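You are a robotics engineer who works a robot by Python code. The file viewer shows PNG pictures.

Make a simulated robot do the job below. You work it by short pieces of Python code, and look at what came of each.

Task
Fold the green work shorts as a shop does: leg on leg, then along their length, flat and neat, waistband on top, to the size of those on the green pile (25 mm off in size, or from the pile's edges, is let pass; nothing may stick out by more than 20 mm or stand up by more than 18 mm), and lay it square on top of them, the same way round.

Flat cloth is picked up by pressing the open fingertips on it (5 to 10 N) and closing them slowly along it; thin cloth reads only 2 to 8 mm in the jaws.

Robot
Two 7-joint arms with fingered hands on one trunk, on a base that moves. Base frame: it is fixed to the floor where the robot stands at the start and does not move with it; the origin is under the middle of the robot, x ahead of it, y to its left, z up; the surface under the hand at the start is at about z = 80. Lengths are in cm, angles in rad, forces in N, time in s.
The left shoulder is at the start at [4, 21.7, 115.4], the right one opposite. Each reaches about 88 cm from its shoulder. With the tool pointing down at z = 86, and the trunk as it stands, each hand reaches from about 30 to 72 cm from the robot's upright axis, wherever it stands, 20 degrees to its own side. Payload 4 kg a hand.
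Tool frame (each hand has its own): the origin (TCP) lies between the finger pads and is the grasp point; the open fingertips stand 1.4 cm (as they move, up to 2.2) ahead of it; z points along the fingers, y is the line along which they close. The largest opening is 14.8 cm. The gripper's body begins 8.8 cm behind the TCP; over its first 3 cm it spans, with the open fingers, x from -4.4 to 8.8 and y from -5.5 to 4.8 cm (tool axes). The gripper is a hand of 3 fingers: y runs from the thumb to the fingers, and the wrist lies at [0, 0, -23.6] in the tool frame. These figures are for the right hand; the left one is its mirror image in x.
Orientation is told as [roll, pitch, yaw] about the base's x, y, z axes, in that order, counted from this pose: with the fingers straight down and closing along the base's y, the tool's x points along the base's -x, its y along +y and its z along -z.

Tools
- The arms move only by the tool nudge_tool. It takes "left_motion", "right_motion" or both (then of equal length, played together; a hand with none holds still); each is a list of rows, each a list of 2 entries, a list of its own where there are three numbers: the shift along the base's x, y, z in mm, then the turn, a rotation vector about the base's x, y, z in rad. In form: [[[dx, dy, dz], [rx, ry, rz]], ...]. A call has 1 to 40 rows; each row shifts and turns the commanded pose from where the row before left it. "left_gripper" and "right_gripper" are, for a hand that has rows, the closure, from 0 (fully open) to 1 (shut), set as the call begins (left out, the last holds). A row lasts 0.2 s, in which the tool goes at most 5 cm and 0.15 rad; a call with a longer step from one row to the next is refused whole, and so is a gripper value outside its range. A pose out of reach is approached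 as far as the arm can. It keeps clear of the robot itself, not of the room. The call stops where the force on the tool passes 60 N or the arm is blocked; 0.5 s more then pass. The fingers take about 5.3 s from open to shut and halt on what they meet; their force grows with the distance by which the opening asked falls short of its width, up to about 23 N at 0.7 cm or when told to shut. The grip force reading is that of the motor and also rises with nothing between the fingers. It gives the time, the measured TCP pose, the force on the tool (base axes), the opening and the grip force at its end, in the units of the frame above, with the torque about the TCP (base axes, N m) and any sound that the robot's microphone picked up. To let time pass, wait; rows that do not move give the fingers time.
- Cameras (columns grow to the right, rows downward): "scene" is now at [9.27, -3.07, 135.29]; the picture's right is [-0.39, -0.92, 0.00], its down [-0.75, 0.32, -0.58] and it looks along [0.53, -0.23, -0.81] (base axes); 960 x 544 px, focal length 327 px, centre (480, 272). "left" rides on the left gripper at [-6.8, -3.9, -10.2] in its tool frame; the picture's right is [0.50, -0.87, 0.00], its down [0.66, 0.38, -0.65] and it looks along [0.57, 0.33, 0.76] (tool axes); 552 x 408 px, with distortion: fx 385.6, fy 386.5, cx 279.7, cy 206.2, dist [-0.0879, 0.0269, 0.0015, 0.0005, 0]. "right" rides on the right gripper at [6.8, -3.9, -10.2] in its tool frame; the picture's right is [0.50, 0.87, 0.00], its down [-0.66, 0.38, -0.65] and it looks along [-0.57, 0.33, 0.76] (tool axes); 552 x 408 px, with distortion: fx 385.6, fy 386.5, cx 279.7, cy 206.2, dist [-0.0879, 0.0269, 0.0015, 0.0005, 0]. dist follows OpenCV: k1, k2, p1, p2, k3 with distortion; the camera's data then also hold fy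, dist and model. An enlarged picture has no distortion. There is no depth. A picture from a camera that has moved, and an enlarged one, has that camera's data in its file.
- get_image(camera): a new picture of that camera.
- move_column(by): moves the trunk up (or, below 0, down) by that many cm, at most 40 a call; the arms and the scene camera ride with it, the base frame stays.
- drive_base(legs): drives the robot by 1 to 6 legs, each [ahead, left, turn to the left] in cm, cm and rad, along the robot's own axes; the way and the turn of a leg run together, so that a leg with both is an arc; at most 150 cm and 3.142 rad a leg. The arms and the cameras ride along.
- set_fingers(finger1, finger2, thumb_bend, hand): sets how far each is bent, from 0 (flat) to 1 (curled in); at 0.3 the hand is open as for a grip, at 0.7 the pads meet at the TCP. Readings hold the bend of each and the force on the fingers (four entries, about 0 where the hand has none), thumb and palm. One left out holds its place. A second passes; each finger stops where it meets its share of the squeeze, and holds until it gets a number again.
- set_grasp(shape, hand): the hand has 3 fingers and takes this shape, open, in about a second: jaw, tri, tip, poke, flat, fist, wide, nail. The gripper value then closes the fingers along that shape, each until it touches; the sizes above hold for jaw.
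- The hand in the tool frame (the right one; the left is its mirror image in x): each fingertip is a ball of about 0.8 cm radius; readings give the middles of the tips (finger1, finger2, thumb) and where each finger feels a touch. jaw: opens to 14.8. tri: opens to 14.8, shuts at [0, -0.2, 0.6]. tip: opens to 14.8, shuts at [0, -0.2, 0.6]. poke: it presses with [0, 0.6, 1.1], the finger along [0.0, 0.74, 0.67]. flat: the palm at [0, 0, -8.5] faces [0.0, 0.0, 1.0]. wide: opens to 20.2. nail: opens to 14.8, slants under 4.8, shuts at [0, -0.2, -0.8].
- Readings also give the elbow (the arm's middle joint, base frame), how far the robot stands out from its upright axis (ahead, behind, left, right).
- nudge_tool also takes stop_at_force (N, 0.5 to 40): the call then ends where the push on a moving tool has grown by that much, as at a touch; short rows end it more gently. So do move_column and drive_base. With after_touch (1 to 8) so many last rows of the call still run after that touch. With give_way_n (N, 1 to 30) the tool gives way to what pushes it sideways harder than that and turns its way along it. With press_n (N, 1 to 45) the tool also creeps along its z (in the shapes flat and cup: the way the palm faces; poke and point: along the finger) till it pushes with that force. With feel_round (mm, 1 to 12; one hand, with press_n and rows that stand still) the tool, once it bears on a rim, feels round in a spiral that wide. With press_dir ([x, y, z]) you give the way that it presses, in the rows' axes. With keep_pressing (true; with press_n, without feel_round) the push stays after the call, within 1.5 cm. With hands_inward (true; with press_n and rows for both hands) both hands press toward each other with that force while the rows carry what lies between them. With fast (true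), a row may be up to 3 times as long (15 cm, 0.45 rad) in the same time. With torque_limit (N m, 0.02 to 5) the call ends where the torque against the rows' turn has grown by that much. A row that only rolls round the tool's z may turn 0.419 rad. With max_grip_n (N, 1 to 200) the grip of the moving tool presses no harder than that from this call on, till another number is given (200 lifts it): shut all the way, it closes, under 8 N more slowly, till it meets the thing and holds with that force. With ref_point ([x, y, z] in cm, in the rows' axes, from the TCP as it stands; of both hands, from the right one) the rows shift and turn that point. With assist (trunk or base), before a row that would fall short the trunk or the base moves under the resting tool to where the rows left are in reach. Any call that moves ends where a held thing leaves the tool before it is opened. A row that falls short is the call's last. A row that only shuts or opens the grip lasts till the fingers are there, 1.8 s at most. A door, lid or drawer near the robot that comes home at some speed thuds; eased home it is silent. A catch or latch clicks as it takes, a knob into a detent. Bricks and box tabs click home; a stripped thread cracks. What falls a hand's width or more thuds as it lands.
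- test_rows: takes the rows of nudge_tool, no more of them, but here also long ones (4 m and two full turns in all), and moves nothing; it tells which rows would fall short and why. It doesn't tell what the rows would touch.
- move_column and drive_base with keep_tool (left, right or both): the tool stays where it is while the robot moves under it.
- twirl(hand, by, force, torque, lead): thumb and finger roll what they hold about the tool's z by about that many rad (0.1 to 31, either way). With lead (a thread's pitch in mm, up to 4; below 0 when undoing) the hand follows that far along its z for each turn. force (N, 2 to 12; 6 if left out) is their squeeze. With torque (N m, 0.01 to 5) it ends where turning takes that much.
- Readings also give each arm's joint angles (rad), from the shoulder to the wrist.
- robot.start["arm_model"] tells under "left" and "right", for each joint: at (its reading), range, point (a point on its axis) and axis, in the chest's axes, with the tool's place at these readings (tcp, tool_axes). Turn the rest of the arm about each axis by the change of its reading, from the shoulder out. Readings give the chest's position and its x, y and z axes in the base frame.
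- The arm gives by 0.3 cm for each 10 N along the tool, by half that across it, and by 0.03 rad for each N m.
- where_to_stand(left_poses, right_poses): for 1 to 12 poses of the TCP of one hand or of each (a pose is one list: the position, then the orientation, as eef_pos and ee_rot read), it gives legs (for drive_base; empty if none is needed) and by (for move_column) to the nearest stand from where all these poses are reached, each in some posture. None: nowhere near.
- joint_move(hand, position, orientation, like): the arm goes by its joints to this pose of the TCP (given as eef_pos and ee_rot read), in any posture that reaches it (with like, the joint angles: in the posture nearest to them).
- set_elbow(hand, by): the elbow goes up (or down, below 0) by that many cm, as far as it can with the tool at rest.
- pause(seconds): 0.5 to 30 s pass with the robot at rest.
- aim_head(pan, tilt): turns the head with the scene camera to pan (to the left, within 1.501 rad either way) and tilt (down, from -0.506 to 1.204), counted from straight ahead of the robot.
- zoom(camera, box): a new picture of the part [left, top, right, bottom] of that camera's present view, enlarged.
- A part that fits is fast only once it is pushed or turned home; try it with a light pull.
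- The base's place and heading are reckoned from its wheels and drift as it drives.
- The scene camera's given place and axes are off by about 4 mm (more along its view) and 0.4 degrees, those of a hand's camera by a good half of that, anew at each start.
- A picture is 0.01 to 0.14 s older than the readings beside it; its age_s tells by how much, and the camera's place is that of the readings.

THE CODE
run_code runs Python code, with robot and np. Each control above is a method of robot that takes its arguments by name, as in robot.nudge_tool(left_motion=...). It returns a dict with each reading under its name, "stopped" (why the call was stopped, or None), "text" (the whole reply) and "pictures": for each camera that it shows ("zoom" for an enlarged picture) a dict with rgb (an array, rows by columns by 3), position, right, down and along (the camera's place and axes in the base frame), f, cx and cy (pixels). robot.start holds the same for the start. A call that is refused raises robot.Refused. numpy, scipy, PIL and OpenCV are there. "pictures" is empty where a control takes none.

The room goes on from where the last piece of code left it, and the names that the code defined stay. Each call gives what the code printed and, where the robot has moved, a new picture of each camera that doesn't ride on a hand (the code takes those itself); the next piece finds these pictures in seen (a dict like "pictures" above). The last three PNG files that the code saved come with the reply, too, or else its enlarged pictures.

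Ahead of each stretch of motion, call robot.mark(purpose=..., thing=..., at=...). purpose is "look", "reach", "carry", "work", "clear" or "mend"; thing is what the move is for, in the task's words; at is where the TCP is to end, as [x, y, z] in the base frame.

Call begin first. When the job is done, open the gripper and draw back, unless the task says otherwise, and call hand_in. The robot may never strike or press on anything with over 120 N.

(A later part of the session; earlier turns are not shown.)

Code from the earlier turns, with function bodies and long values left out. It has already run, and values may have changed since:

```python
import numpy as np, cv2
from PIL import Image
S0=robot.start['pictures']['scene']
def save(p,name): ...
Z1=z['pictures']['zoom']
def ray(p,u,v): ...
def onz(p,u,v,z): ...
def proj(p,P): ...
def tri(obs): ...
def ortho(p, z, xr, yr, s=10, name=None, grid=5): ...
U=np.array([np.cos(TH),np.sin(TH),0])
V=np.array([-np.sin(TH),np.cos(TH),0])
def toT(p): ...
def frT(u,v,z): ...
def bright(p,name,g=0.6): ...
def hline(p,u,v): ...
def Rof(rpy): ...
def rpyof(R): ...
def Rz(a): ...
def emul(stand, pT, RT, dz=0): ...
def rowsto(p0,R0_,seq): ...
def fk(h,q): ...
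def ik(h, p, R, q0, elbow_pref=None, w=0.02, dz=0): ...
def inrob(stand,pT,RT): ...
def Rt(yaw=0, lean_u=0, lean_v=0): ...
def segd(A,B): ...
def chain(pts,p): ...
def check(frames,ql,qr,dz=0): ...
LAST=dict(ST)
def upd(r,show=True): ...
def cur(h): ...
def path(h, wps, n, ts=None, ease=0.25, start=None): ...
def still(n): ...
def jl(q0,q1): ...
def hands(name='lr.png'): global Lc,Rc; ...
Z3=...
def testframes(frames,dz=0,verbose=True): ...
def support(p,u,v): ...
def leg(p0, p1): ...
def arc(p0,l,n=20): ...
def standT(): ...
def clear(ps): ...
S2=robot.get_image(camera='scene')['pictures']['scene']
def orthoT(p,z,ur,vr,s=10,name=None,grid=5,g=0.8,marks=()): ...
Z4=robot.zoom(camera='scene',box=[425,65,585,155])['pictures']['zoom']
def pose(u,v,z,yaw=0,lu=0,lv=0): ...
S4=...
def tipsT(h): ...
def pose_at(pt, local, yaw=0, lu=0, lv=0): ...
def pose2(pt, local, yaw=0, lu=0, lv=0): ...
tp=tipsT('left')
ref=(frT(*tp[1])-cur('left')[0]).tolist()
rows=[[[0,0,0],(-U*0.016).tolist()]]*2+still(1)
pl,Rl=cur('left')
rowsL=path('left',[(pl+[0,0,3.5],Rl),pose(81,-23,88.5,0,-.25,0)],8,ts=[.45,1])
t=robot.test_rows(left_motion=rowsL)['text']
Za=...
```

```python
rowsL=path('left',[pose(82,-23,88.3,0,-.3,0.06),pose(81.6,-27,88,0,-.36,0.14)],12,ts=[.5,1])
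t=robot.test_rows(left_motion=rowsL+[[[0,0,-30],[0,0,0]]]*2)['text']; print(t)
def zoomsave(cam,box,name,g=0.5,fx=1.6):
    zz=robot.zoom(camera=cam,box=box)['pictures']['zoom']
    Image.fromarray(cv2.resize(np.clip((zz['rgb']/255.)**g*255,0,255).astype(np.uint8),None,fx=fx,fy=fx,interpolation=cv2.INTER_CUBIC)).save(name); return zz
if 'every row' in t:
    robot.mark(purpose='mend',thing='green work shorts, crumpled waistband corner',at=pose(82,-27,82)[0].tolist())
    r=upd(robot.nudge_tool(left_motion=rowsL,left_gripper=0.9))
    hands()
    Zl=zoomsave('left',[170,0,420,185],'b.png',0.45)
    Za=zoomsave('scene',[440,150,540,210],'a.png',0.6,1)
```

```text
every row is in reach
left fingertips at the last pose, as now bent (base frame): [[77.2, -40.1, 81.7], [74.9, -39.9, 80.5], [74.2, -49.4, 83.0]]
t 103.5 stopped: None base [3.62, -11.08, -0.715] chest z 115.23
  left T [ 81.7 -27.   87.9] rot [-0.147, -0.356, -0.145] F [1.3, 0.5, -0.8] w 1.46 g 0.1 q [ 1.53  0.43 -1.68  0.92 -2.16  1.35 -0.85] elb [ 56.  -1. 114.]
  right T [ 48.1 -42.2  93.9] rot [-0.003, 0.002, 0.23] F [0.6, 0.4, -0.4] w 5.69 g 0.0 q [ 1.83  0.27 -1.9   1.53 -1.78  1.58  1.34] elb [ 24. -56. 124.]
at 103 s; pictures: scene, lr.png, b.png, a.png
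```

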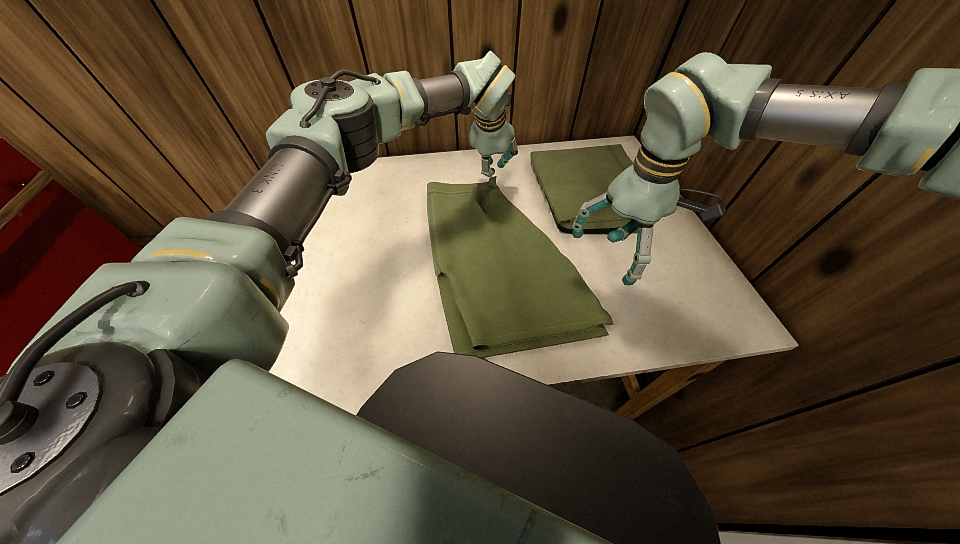

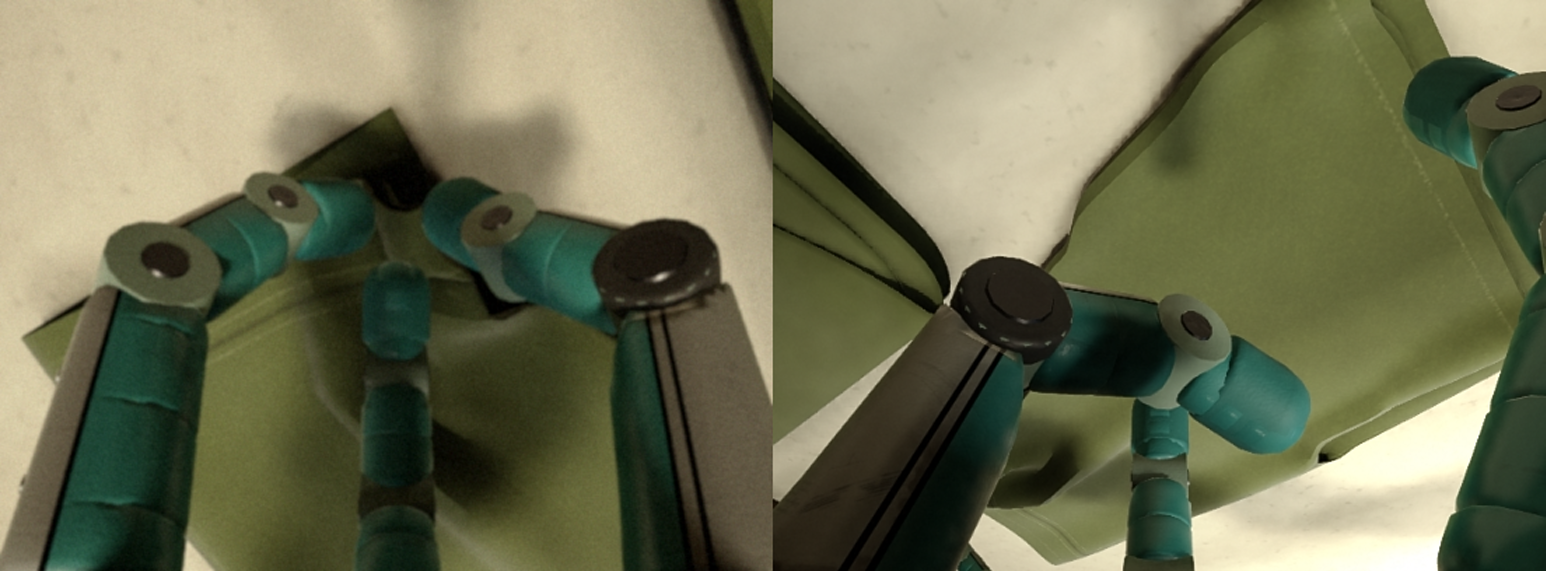

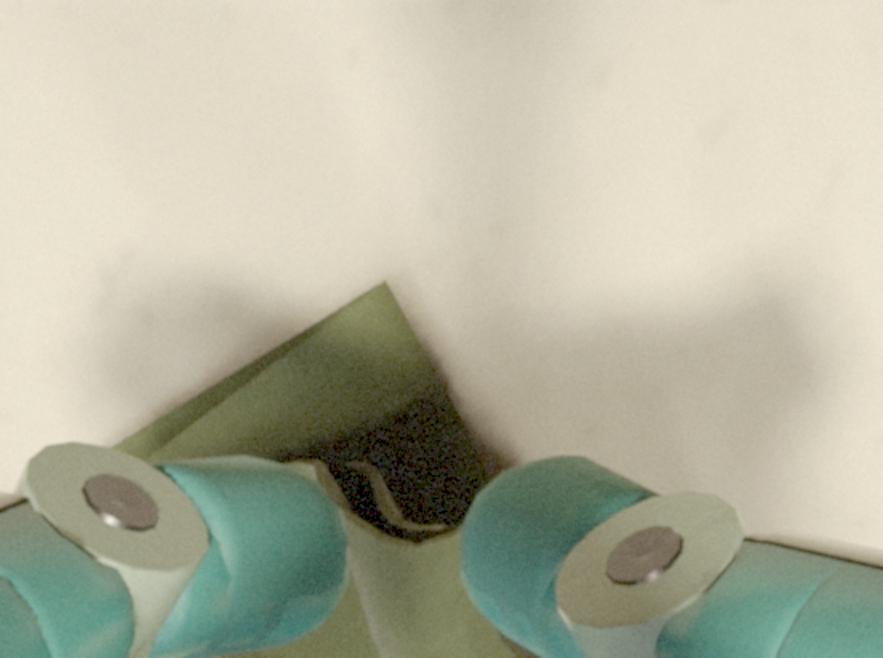

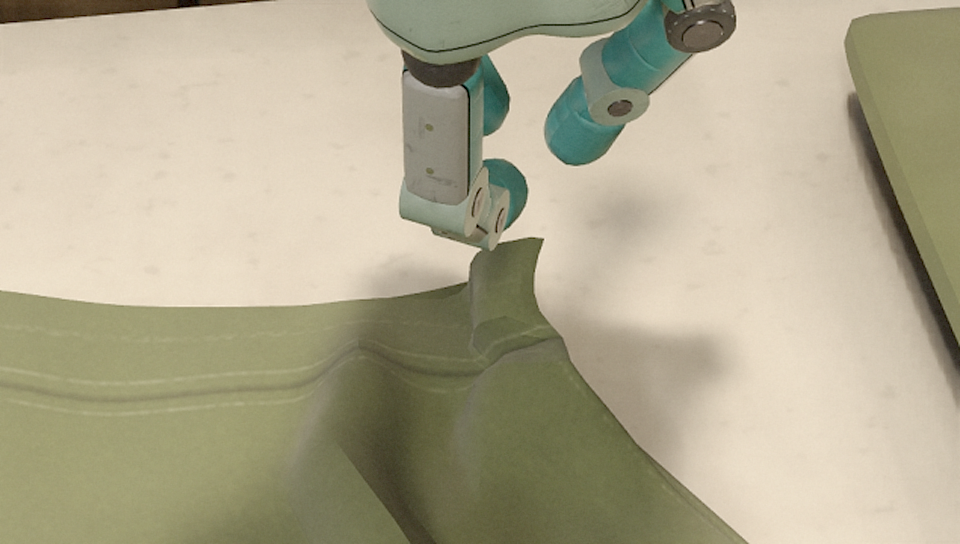

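```python
loc=[0.9,0.55,0.6]
kw=(0,-0.36,0.1)
rowsL=path('left',[pose2([81.3,-25.0,84.8],loc,*kw),pose2([81.4,-26.2,83.2],loc,*kw),pose2([81.5,-27.1,81.8],loc,*kw)],12,ts=[.35,.68,1],ease=0.15)
t=robot.test_rows(left_motion=rowsL+[[[0,0,-6],[0,0,0]]])['text']; print(t)
if 'every row' in t:
    r=upd(robot.nudge_tool(left_motion=rowsL,left_gripper=0.97))
    r=upd(robot.nudge_tool(left_motion=still(7),press_n=10,press_dir=[0,0,-1])); print(tipsT('left').round(2))
    Za=zoomsave('scene',[440,150,540,210],'c.png',0.6,1)
    pl,Rl=cur('left')
    r=upd(robot.nudge_tool(left_motion=path('left',[(pl+[0,0,3],Rl),pose(78,-24,90,0,-0.3,0.05)],9,ts=[.35,1]),left_gripper=0.7))
    hands()
    Za=zoomsave('scene',[440,150,540,210],'a.png',0.6,1)
```

```text
every row is in reach
left fingertips at the last pose, as now bent (base frame): [[77.8, -40.6, 82.0], [75.4, -40.2, 81.1], [76.2, -42.7, 81.8]]
t 106.5 stopped: None base [3.62, -11.08, -0.713] chest z 115.23
  left T [ 82.2 -27.6  82.7] rot [-0.103, -0.36, -0.152] F [2.0, -0.2, -0.7] w 0.43 g 0.0 q [ 1.44  0.34 -1.69  0.73 -2.16  1.28 -0.89] elb [ 55.  -5. 110.]
  right T [ 48.1 -42.2  93.9] rot [-0.003, 0.0, 0.23] F [0.5, 0.5, -0.7] w 5.6 g 0.0 q [ 1.83  0.27 -1.9   1.53 -1.78  1.58  1.34] elb [ 24. -56. 124.]
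t 108.5 stopped: None base [3.61, -11.08, -0.713] chest z 115.23
  left T [ 82.1 -27.6  81.8] rot [-0.105, -0.361, -0.15] F [-0.7, 1.2, 10.6] w 0.49 g 0.1 q [ 1.42  0.32 -1.68  0.7  -2.15  1.26 -0.9 ] elb [ 55.  -5. 110.]
  right T [ 48.  -42.2  93.9] rot [-0.003, 0.0, 0.23] F [0.7, 0.6, -0.3] w 5.78 g 0.1 q [ 1.83  0.27 -1.91  1.52 -1.78  1.58  1.33] elb [ 24. -56. 124.]
[[ 83.14 -27.18  81.55]
 [ 81.81 -27.37  81.23]
 [ 82.29 -28.79  81.3 ]]
t 111.0 stopped: None base [3.62, -11.08, -0.715] chest z 115.23
  left T [ 78.  -23.9  89.4] rot [-0.049, -0.3, -0.164] F [1.7, -0.3, -0.7] w 4.45 g 0.0 q [ 1.61  0.51 -1.76  1.13 -2.17  1.5  -0.8 ] elb [ 57.   1. 116.]
  right T [ 48.1 -42.2  93.9] rot [-0.003, 0.002, 0.23] F [0.1, 0.5, -0.3] w 5.65 g 0.1 q [ 1.83  0.27 -1.9   1.53 -1.78  1.58  1.34] elb [ 24. -56. 124.]
at 111 s; pictures: scene, c.png, lr.png, a.png
```

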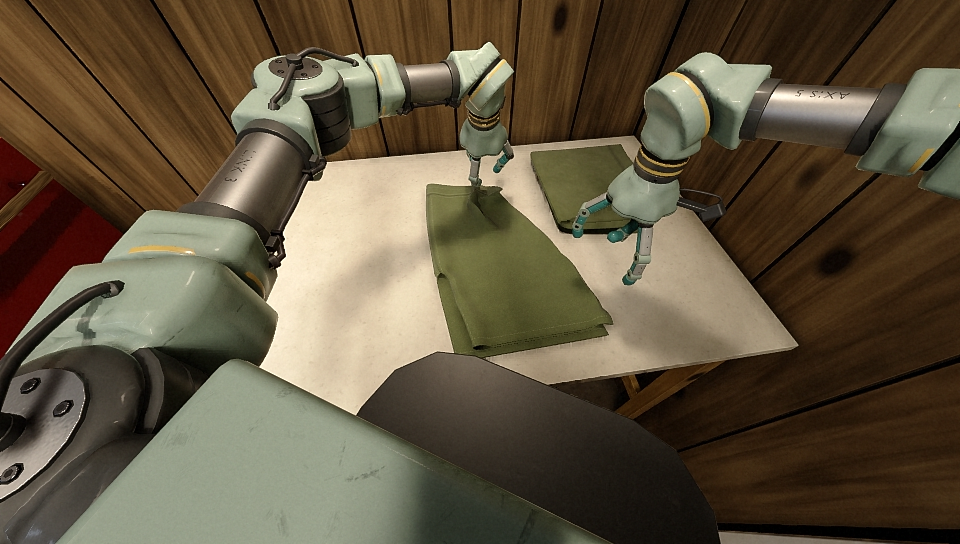

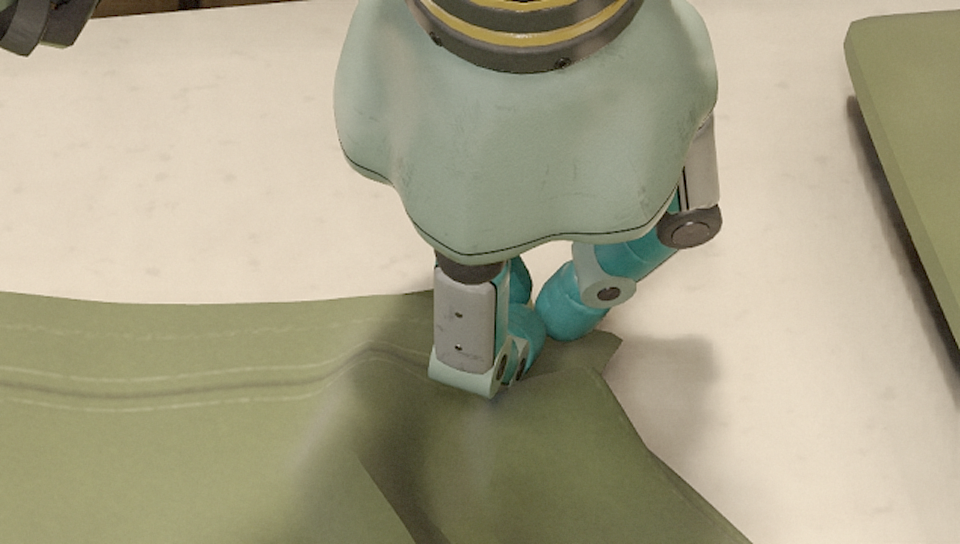

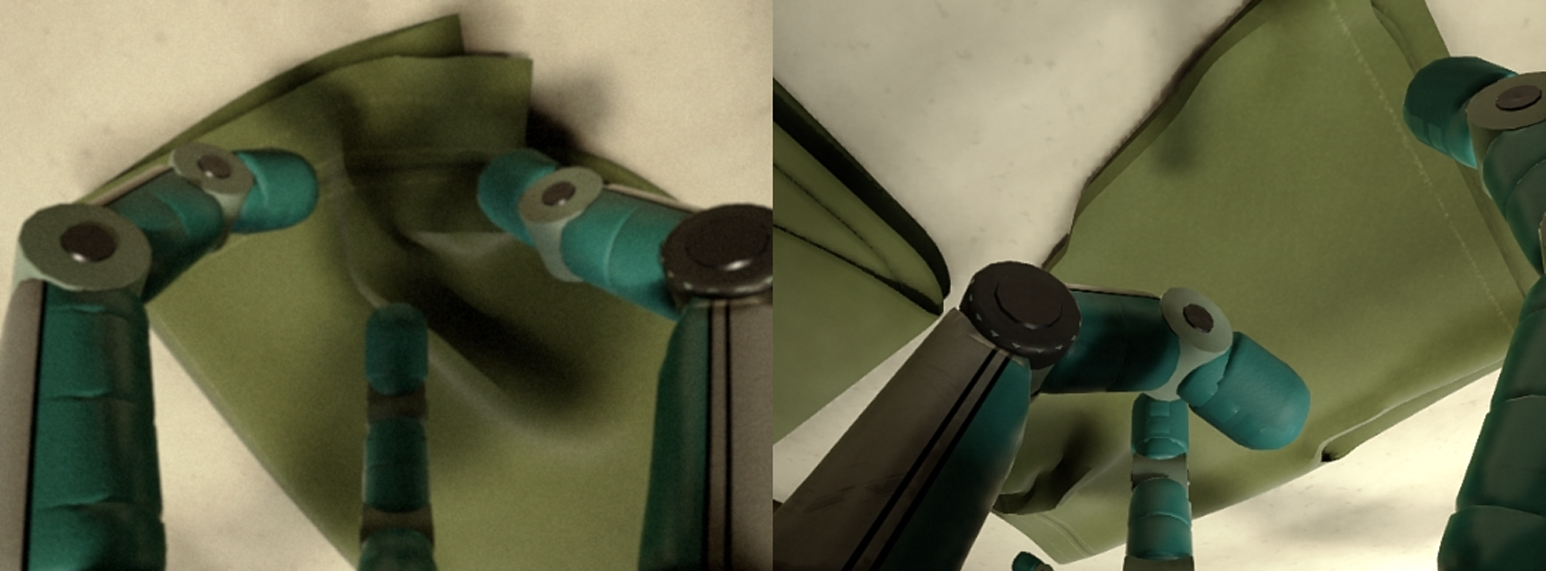

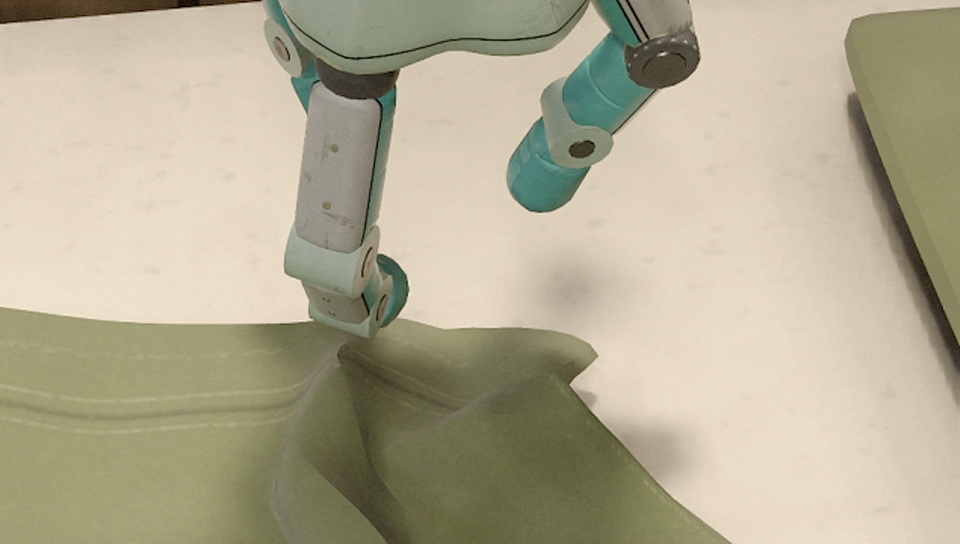

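```python
S5=robot.get_image(camera='scene')['pictures']['scene']
Z=robot.zoom(camera='scene',box=[380,150,660,370])['pictures']['zoom']; orthoT(Z,80.6,(30,92),(-48,2),14,'o.png')
print(toT(tri([(S0,635,106),(S2,484.7,72.7),(S5,635,136)])[0]))
Zp=S4
# pile as seen earlier from this same stand, with no hand before it
for z in (82.3,82.7,83.1):
    print(z,{k:toT(onz(Z3,u,v,z))[:2].round(1).tolist() for k,(u,v) in {'wF':(582,69),'wN':(752,260),'hem1':(733,406),'hem2':(728,443),'NL':(347,442)}.items()},toT(onz(Z1,215,155,z))[:2].round(1))
    print(z,{k:toT(onz(Z4,u,v,z))[:2].round(1).tolist() for k,(u,v) in {'wF':(393,80),'wN':(669,163),'hem1':(775,266),'hem2':(796,291),'NL':(585,413),'FL':(137,262)}.items()})
print(toT(onz(Z3,634,30,80)),toT(onz(Z4,358,46,80)))
```

```text
[ 99.20211086 -72.88767376  81.28714995]
82.3 {'wF': [94.4, -66.3], 'wN': [75.1, -66.0], 'hem1': [64.7, -58.8], 'hem2': [62.3, -57.1], 'NL': [66.4, -39.5]} [ 94.2 -39.7]
82.3 {'wF': [93.7, -68.1], 'wN': [74.5, -67.4], 'hem1': [64.2, -59.8], 'hem2': [62.1, -57.9], 'NL': [65.9, -41.2], 'FL': [93.6, -41.4]}
82.7 {'wF': [93.7, -65.8], 'wN': [74.6, -65.5], 'hem1': [64.3, -58.4], 'hem2': [61.9, -56.7], 'NL': [66.0, -39.2]} [ 93.6 -39.5]
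82.7 {'wF': [93.2, -67.2], 'wN': [74.1, -66.6], 'hem1': [63.9, -59.0], 'hem2': [61.8, -57.2], 'NL': [65.6, -40.6], 'FL': [93.1, -40.8]}
83.1 {'wF': [93.1, -65.3], 'wN': [74.1, -65.0], 'hem1': [63.8, -57.9], 'hem2': [61.5, -56.3], 'NL': [65.5, -39.0]} [ 92.9 -39.2]
83.1 {'wF': [92.7, -66.4], 'wN': [73.7, -65.8], 'hem1': [63.6, -58.2], 'hem2': [61.5, -56.4], 'NL': [65.3, -40.0], 'FL': [92.6, -40.1]}
[101.53614472 -74.54198338  80.        ] [101.15045567 -75.93672007  80.        ]
at 111 s; pictures: o.png
```

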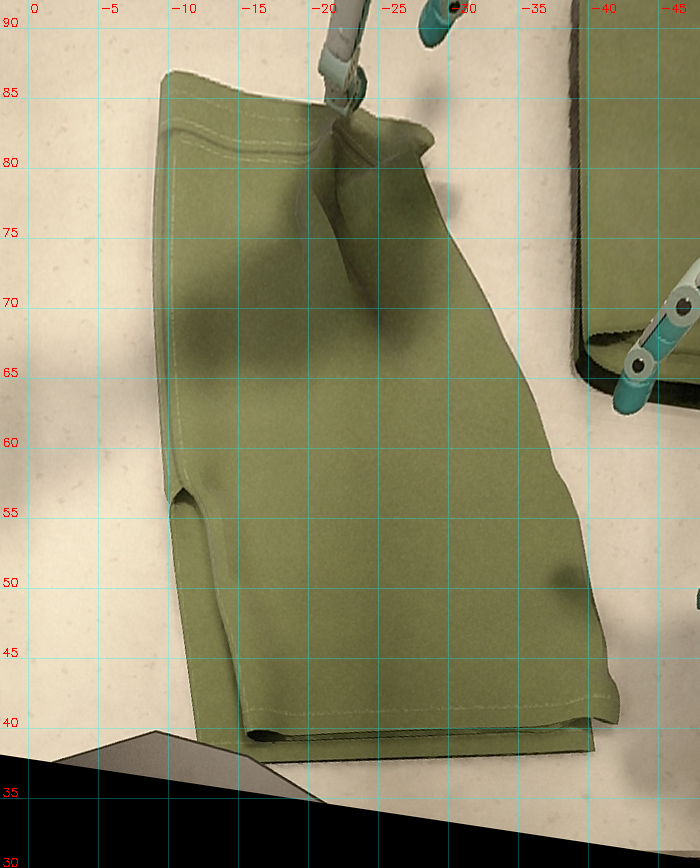

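```python
YAW=np.pi/2+0.047
gL=[54.9,-14.1]; gR=[55.85,-34.1]; floc=[0,0.6,0.6]
n=20
rowsL=path('left',[pose(68,-18,91,0.7,-0.12,0.02),pose2(gL+[86],floc,YAW)],n,ts=[.45,1])
rowsR=path('right',[pose2(gR+[86],floc,YAW)],n)
dn=[[[0,0,-25],[0,0,0]]]*2
t=robot.test_rows(left_motion=rowsL+dn,right_motion=rowsR+dn)['text']; print(t)
if 'every row' in t:
    robot.mark(purpose='reach',thing='green work shorts, line of the fold along their length',at=pose2(gL+[81.3],floc,YAW)[0].tolist())
    r=upd(robot.nudge_tool(left_motion=rowsL,right_motion=rowsR,left_gripper=0.3,right_gripper=0.3))
    for h in('left','right'):
        r=upd(robot.set_fingers(finger1=0.68,finger2=0.68,thumb_bend=0.42,hand=h),False)
    for h in('left','right'): print(LAST[h+'_fingertips'],LAST[h+'_bend'],tipsT(h).round(2).tolist(),LAST[h+'_ft_force'],LAST[h+'_moment'])
    hands()
    orthoT(Lc,80.6,(42,68),(-30,-4),24,'a.png',grid=2,marks=[[tuple(x[:2])] for x in tipsT('left')]); orthoT(Rc,80.6,(42,68),(-46,-20),24,'b.png',grid=2,marks=[[tuple(x[:2])] for x in tipsT('right')])
```

```text
every row is in reach
left fingertips at the last pose, as now bent (base frame): [[51.1, -20.5, 81.0], [50.5, -25.7, 81.0], [55.3, -23.7, 81.0]]
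right fingertips at the last pose, as now bent (base frame): [[45.7, -48.5, 81.1], [47.2, -37.0, 81.1], [47.3, -42.9, 85.2]]
t 116.2 stopped: None base [3.62, -11.08, -0.713] chest z 115.23
  left T [ 55.4 -14.1  86.6] rot [0.0, -0.002, 1.449] F [0.9, 0.0, 0.1] w 10.1 g 0.0 q [ 1.41  0.85 -1.51  2.01 -2.31  1.9   1.15] elb [ 56.  14. 111.]
  right T [ 56.4 -34.1  86.7] rot [0.002, -0.002, 1.443] F [0.0, 0.4, -0.3] w 10.1 g 0.1 q [ 1.68 -0.08 -1.97  1.07 -1.72  1.51  0.06] elb [ 32. -45. 118.]
[[-0.98, 0.62, 0.58], [1.04, 0.59, 0.61], [0.02, -5.98, 0.63]] [0.68, 0.68, 0.43] [[54.78, -13.14, 86.02], [54.91, -15.16, 85.99], [61.42, -13.82, 85.98]] [0.7, 0.1, 0.3] [0.0, 0.14, 0.02]
[[1.43, 0.95, 0.66], [-1.45, 0.93, 0.75], [-0.02, -5.98, 0.57]] [0.65, 0.64, 0.43] [[55.56, -35.54, 86.03], [55.46, -32.66, 85.94], [62.42, -33.8, 86.11]] [0.3, 0.3, 0.0] [-0.07, 0.05, 0.02]
at 119 s; pictures: scene, lr.png, a.png, b.png
```

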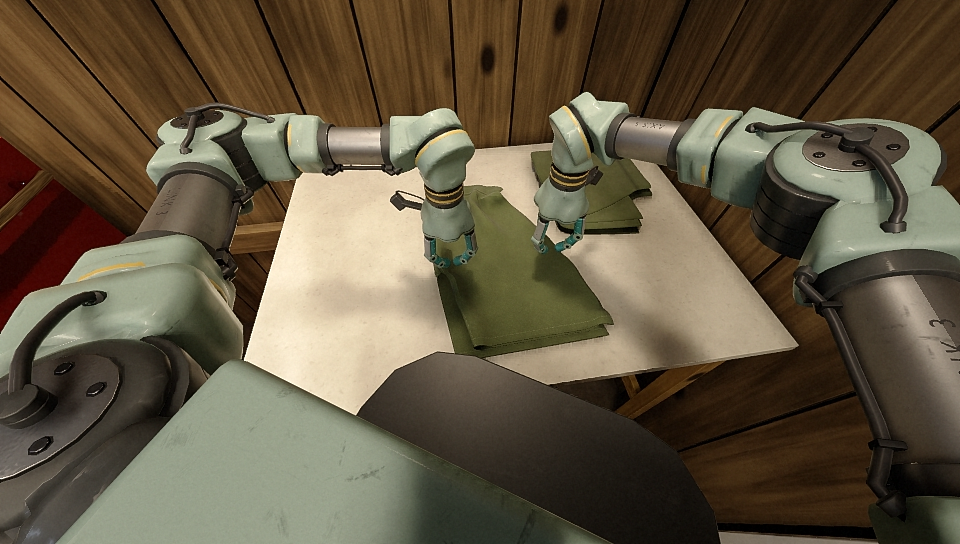

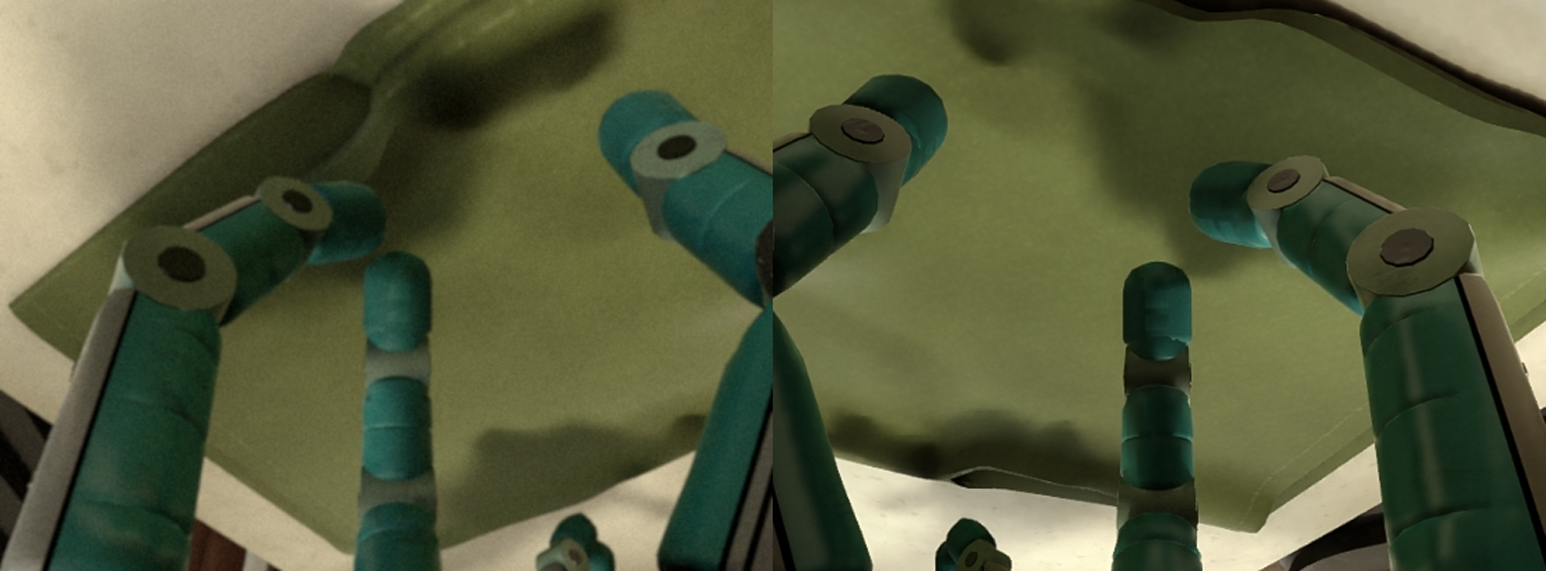

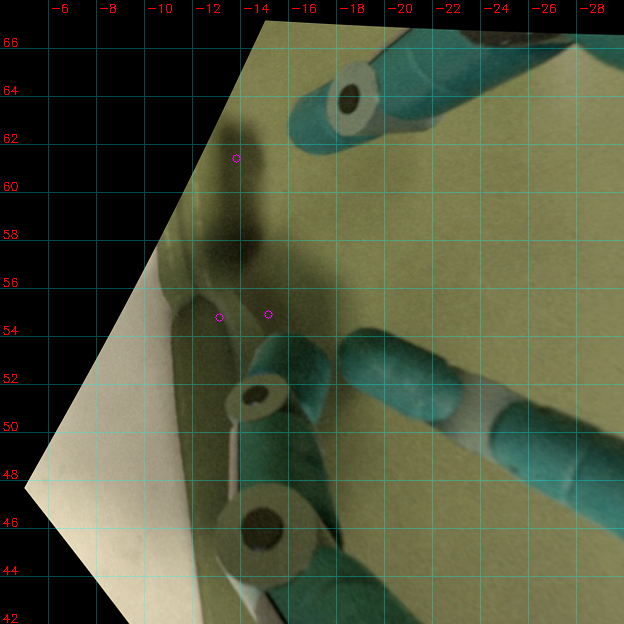

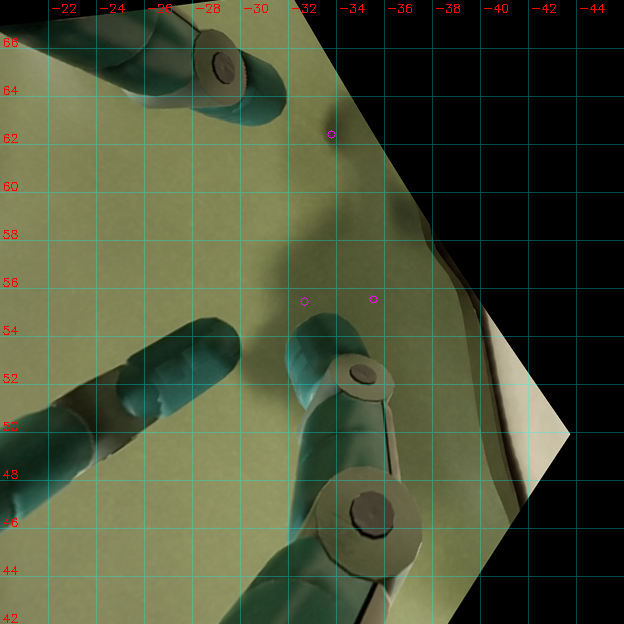

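```python
gL=[54.3,-15.0]; gR=[55.2,-34.6]
n=6
r=upd(robot.nudge_tool(left_motion=path('left',[pose2(gL+[82.0],floc,YAW)],n),right_motion=path('right',[pose2(gR+[82.0],floc,YAW)],n)),False)
M0={h:(np.array(LAST[h+'_ft_force']),np.array(LAST[h+'_moment'])) for h in('left','right')}
r=upd(robot.nudge_tool(left_motion=still(7),right_motion=still(7),press_n=9))
def share(h):
    F=np.array(LAST[h+'_ft_force'])-M0[h][0]; M=np.array(LAST[h+'_moment'])-M0[h][1]
    return round(F[2],1),'thumb N',round(float((-(M@V)*100+0.6*F[2])/6.6),1),toT(F).round(1),toT(M).round(2)
for h in('left','right'): print(tipsT(h).round(2).tolist(),share(h))
hands();
```

```text
t 122.2 stopped: None base [3.61, -11.08, -0.713] chest z 115.24
  left T [ 54.9 -15.   81.8] rot [0.0, 0.0, 1.45] F [-0.4, 1.2, 10.2] w 5.09 g 0.1 q [ 1.3   0.81 -1.53  1.97 -2.37  1.81  1.19] elb [ 55.  13. 108.]
  right T [ 55.8 -34.6  81.8] rot [-0.005, 0.0, 1.449] F [-0.9, 1.5, 9.1] w 5.13 g 0.0 q [ 1.59 -0.07 -1.99  1.07 -1.76  1.43  0.09] elb [ 31. -46. 115.]
[[54.32, -13.93, 81.15], [54.42, -15.99, 81.27], [60.82, -14.74, 81.13]] (np.float64(10.0), 'thumb N', 3.1, array([-0.9,  0.4, 10. ]), array([ 0.17, -0.14,  0.03]))
[[55.2, -35.62, 81.3], [55.24, -33.63, 81.15], [61.74, -34.26, 81.24]] (np.float64(9.2), 'thumb N', 1.4, array([-1.3,  1.3,  9.2]), array([-0.11, -0.04,  0.01]))
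at 122 s; pictures: scene, lr.png
```

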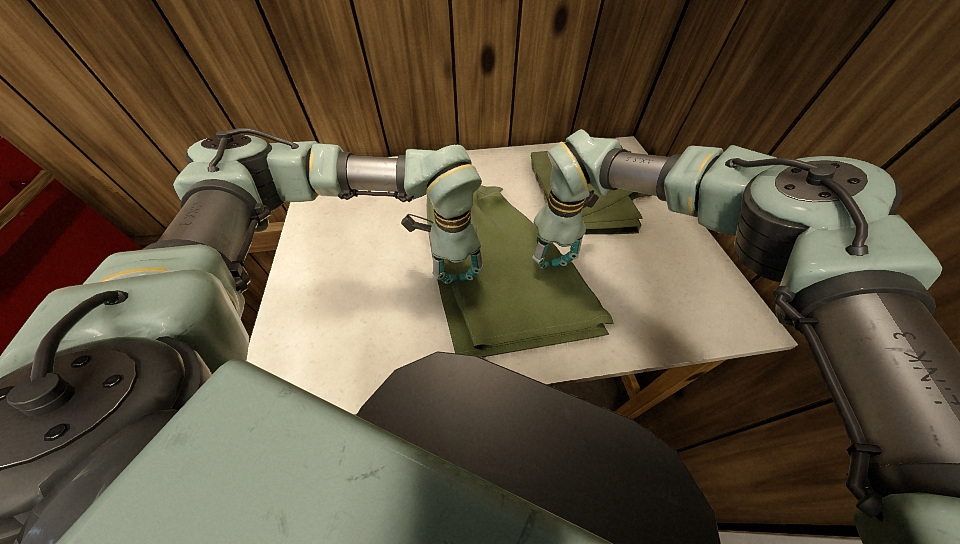

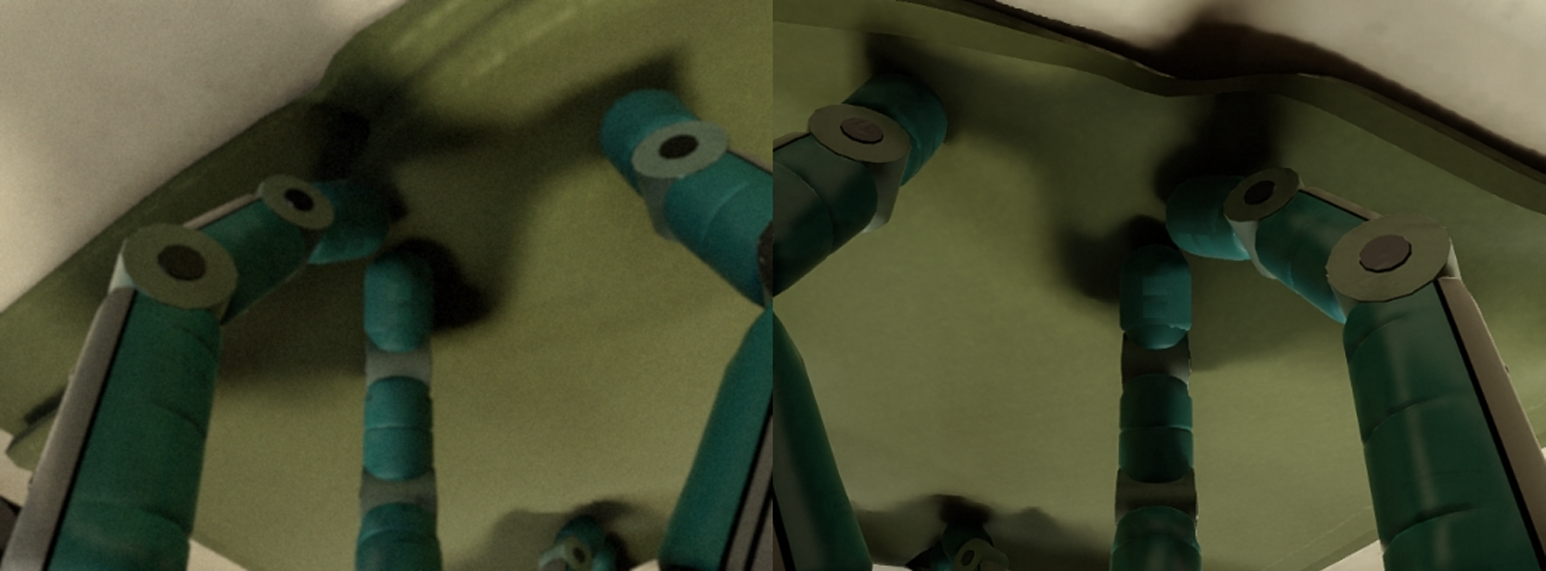

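```python
robot.mark(purpose='work',thing='green work shorts, pinch up the fold along their length',at=LAST['right_eef_pos'])
r=upd(robot.nudge_tool(right_motion=[[[0,0,0],(V*0.012).tolist()]]+still(1)),False)
for h in('left','right'): print(share(h))
r=upd(robot.set_fingers(thumb_bend=0.55,hand='left'),False); print(tipsT('left').round(2).tolist(),share('left'))
r=upd(robot.set_fingers(thumb_bend=0.66,hand='right'),False); print(tipsT('right').round(2).tolist(),share('right'))
r=upd(robot.set_fingers(thumb_bend=0.66,hand='left'),False)
for h in('left','right'): print(tipsT(h).round(2).tolist(),share(h),LAST[h+'_bend'],LAST[h+'_width'],LAST[h+'_grip_force'])
hands()
Za=zoomsave('scene',[380,170,660,370],'a.png',0.7,1)
```

```text
(np.float64(10.3), 'thumb N', 2.6, array([-0.8,  0.7, 10.3]), array([ 0.14, -0.11,  0.04]))
(np.float64(9.0), 'thumb N', 1.7, array([-0.5,  0.6,  9. ]), array([-0.1 , -0.06,  0.  ]))
[[54.4, -13.97, 81.18], [54.44, -16.0, 81.32], [58.75, -14.85, 81.18]] (np.float64(10.5), 'thumb N', 3.8, array([ 0.4, -0.1, 10.5]), array([ 0.15, -0.19, -0.01]))
[[55.34, -35.59, 81.29], [55.17, -33.54, 81.35], [57.89, -34.45, 81.21]] (np.float64(10.3), 'thumb N', 3.7, array([ 2.4,  0.9, 10.3]), array([-0.07, -0.18, -0.02]))
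[[54.44, -14.1, 81.35], [54.59, -16.08, 81.31], [57.34, -14.95, 81.13]] (np.float64(11.5), 'thumb N', 5.4, array([ 4.1, -0. , 11.5]), array([ 0.05, -0.29, -0.01])) [0.67, 0.68, 0.64] 1.66 0.1
[[55.36, -35.59, 81.28], [55.19, -33.53, 81.34], [57.86, -34.46, 81.23]] (np.float64(10.9), 'thumb N', 2.7, array([ 2. ,  0.1, 10.9]), array([-0.02, -0.12, -0.01])) [0.68, 0.68, 0.65] 1.31 0.1
at 126 s; pictures: scene, lr.png, a.png
```

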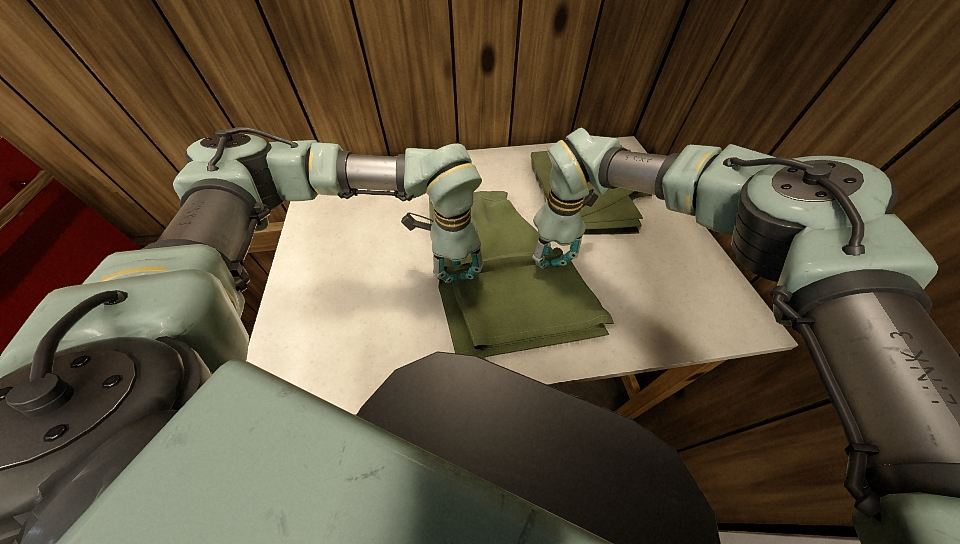

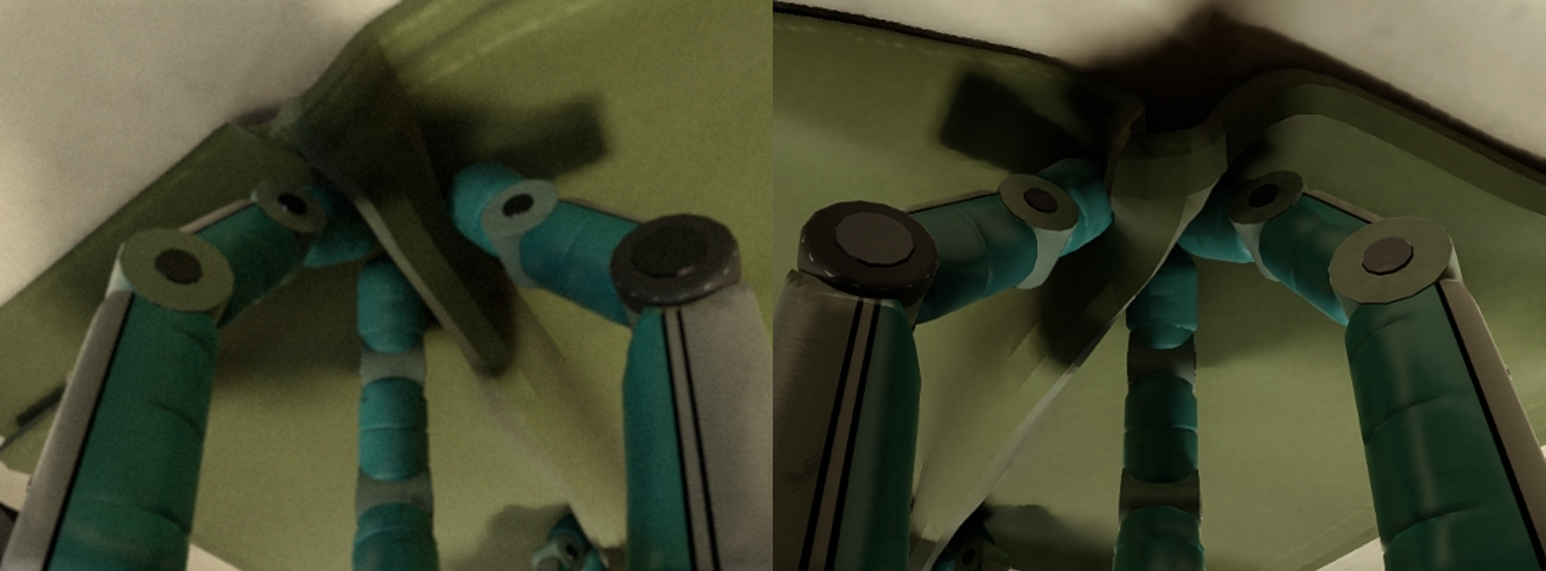

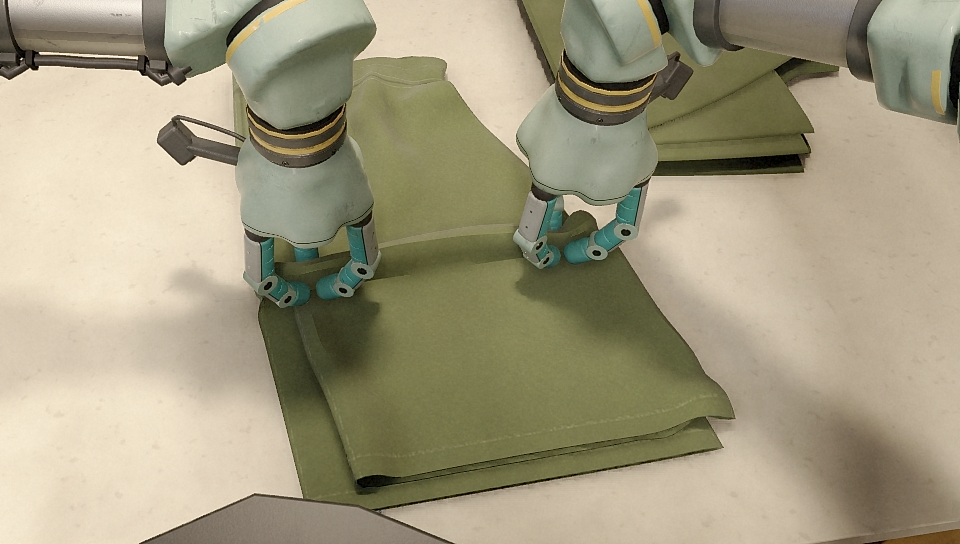

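```python
r=upd(robot.nudge_tool(left_motion=still(5),right_motion=still(5),left_gripper=1,right_gripper=1,max_grip_n=17))
for h in('left','right'): print(LAST[h+'_fingertips'])
robot.mark(purpose='work',thing='green work shorts, fold along their length',at=(cur('right')[0]+[0,0,30]).tolist())
pl,Rl=cur('left'); pr,Rr=cur('right')
r=upd(robot.nudge_tool(left_motion=path('left',[(pl+[0,0,6]-0.1*V,Rl)],8),right_motion=path('right',[(pr+[0,0,6]+0.1*V,Rr)],8)))
hands()
Za=zoomsave('scene',[380,150,660,370],'a.png',0.7,1)
```

```text
t 128.0 stopped: None base [3.62, -11.08, -0.713] chest z 115.23
  left T [ 55.  -15.1  81.7] rot [-0.002, 0.003, 1.449] F [2.0, -0.8, 7.1] w 1.13 g 16.7 q [ 1.3   0.81 -1.53  1.97 -2.37  1.81  1.19] elb [ 55.  13. 108.]
  right T [ 55.9 -34.5  81.7] rot [0.002, -0.002, 1.452] F [1.0, 0.0, 8.8] w 1.01 g 16.8 q [ 1.59 -0.08 -1.99  1.06 -1.75  1.44  0.08] elb [ 32. -45. 115.]
[[-0.58, 0.29, 0.52], [0.46, 0.32, 0.39], [0.0, -1.6, 0.48]]
[[0.69, 0.29, 0.48], [-0.46, 0.22, 0.5], [0.05, -1.58, 0.53]]
t 130.4 stopped: None base [3.62, -11.08, -0.713] chest z 115.23
  left T [ 54.9 -15.1  87.4] rot [0.005, 0.0, 1.449] F [0.4, -0.6, -0.7] w 1.13 g 17.1 q [ 1.42  0.82 -1.5   2.01 -2.3   1.92  1.16] elb [ 56.  13. 112.]
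  right T [ 55.8 -34.5  87.3] rot [0.009, -0.003, 1.45] F [0.0, 0.8, -1.2] w 0.95 g 16.3 q [ 1.7  -0.06 -1.97  1.11 -1.71  1.52  0.06] elb [ 31. -46. 119.]
at 130 s; pictures: scene, lr.png, a.png
```

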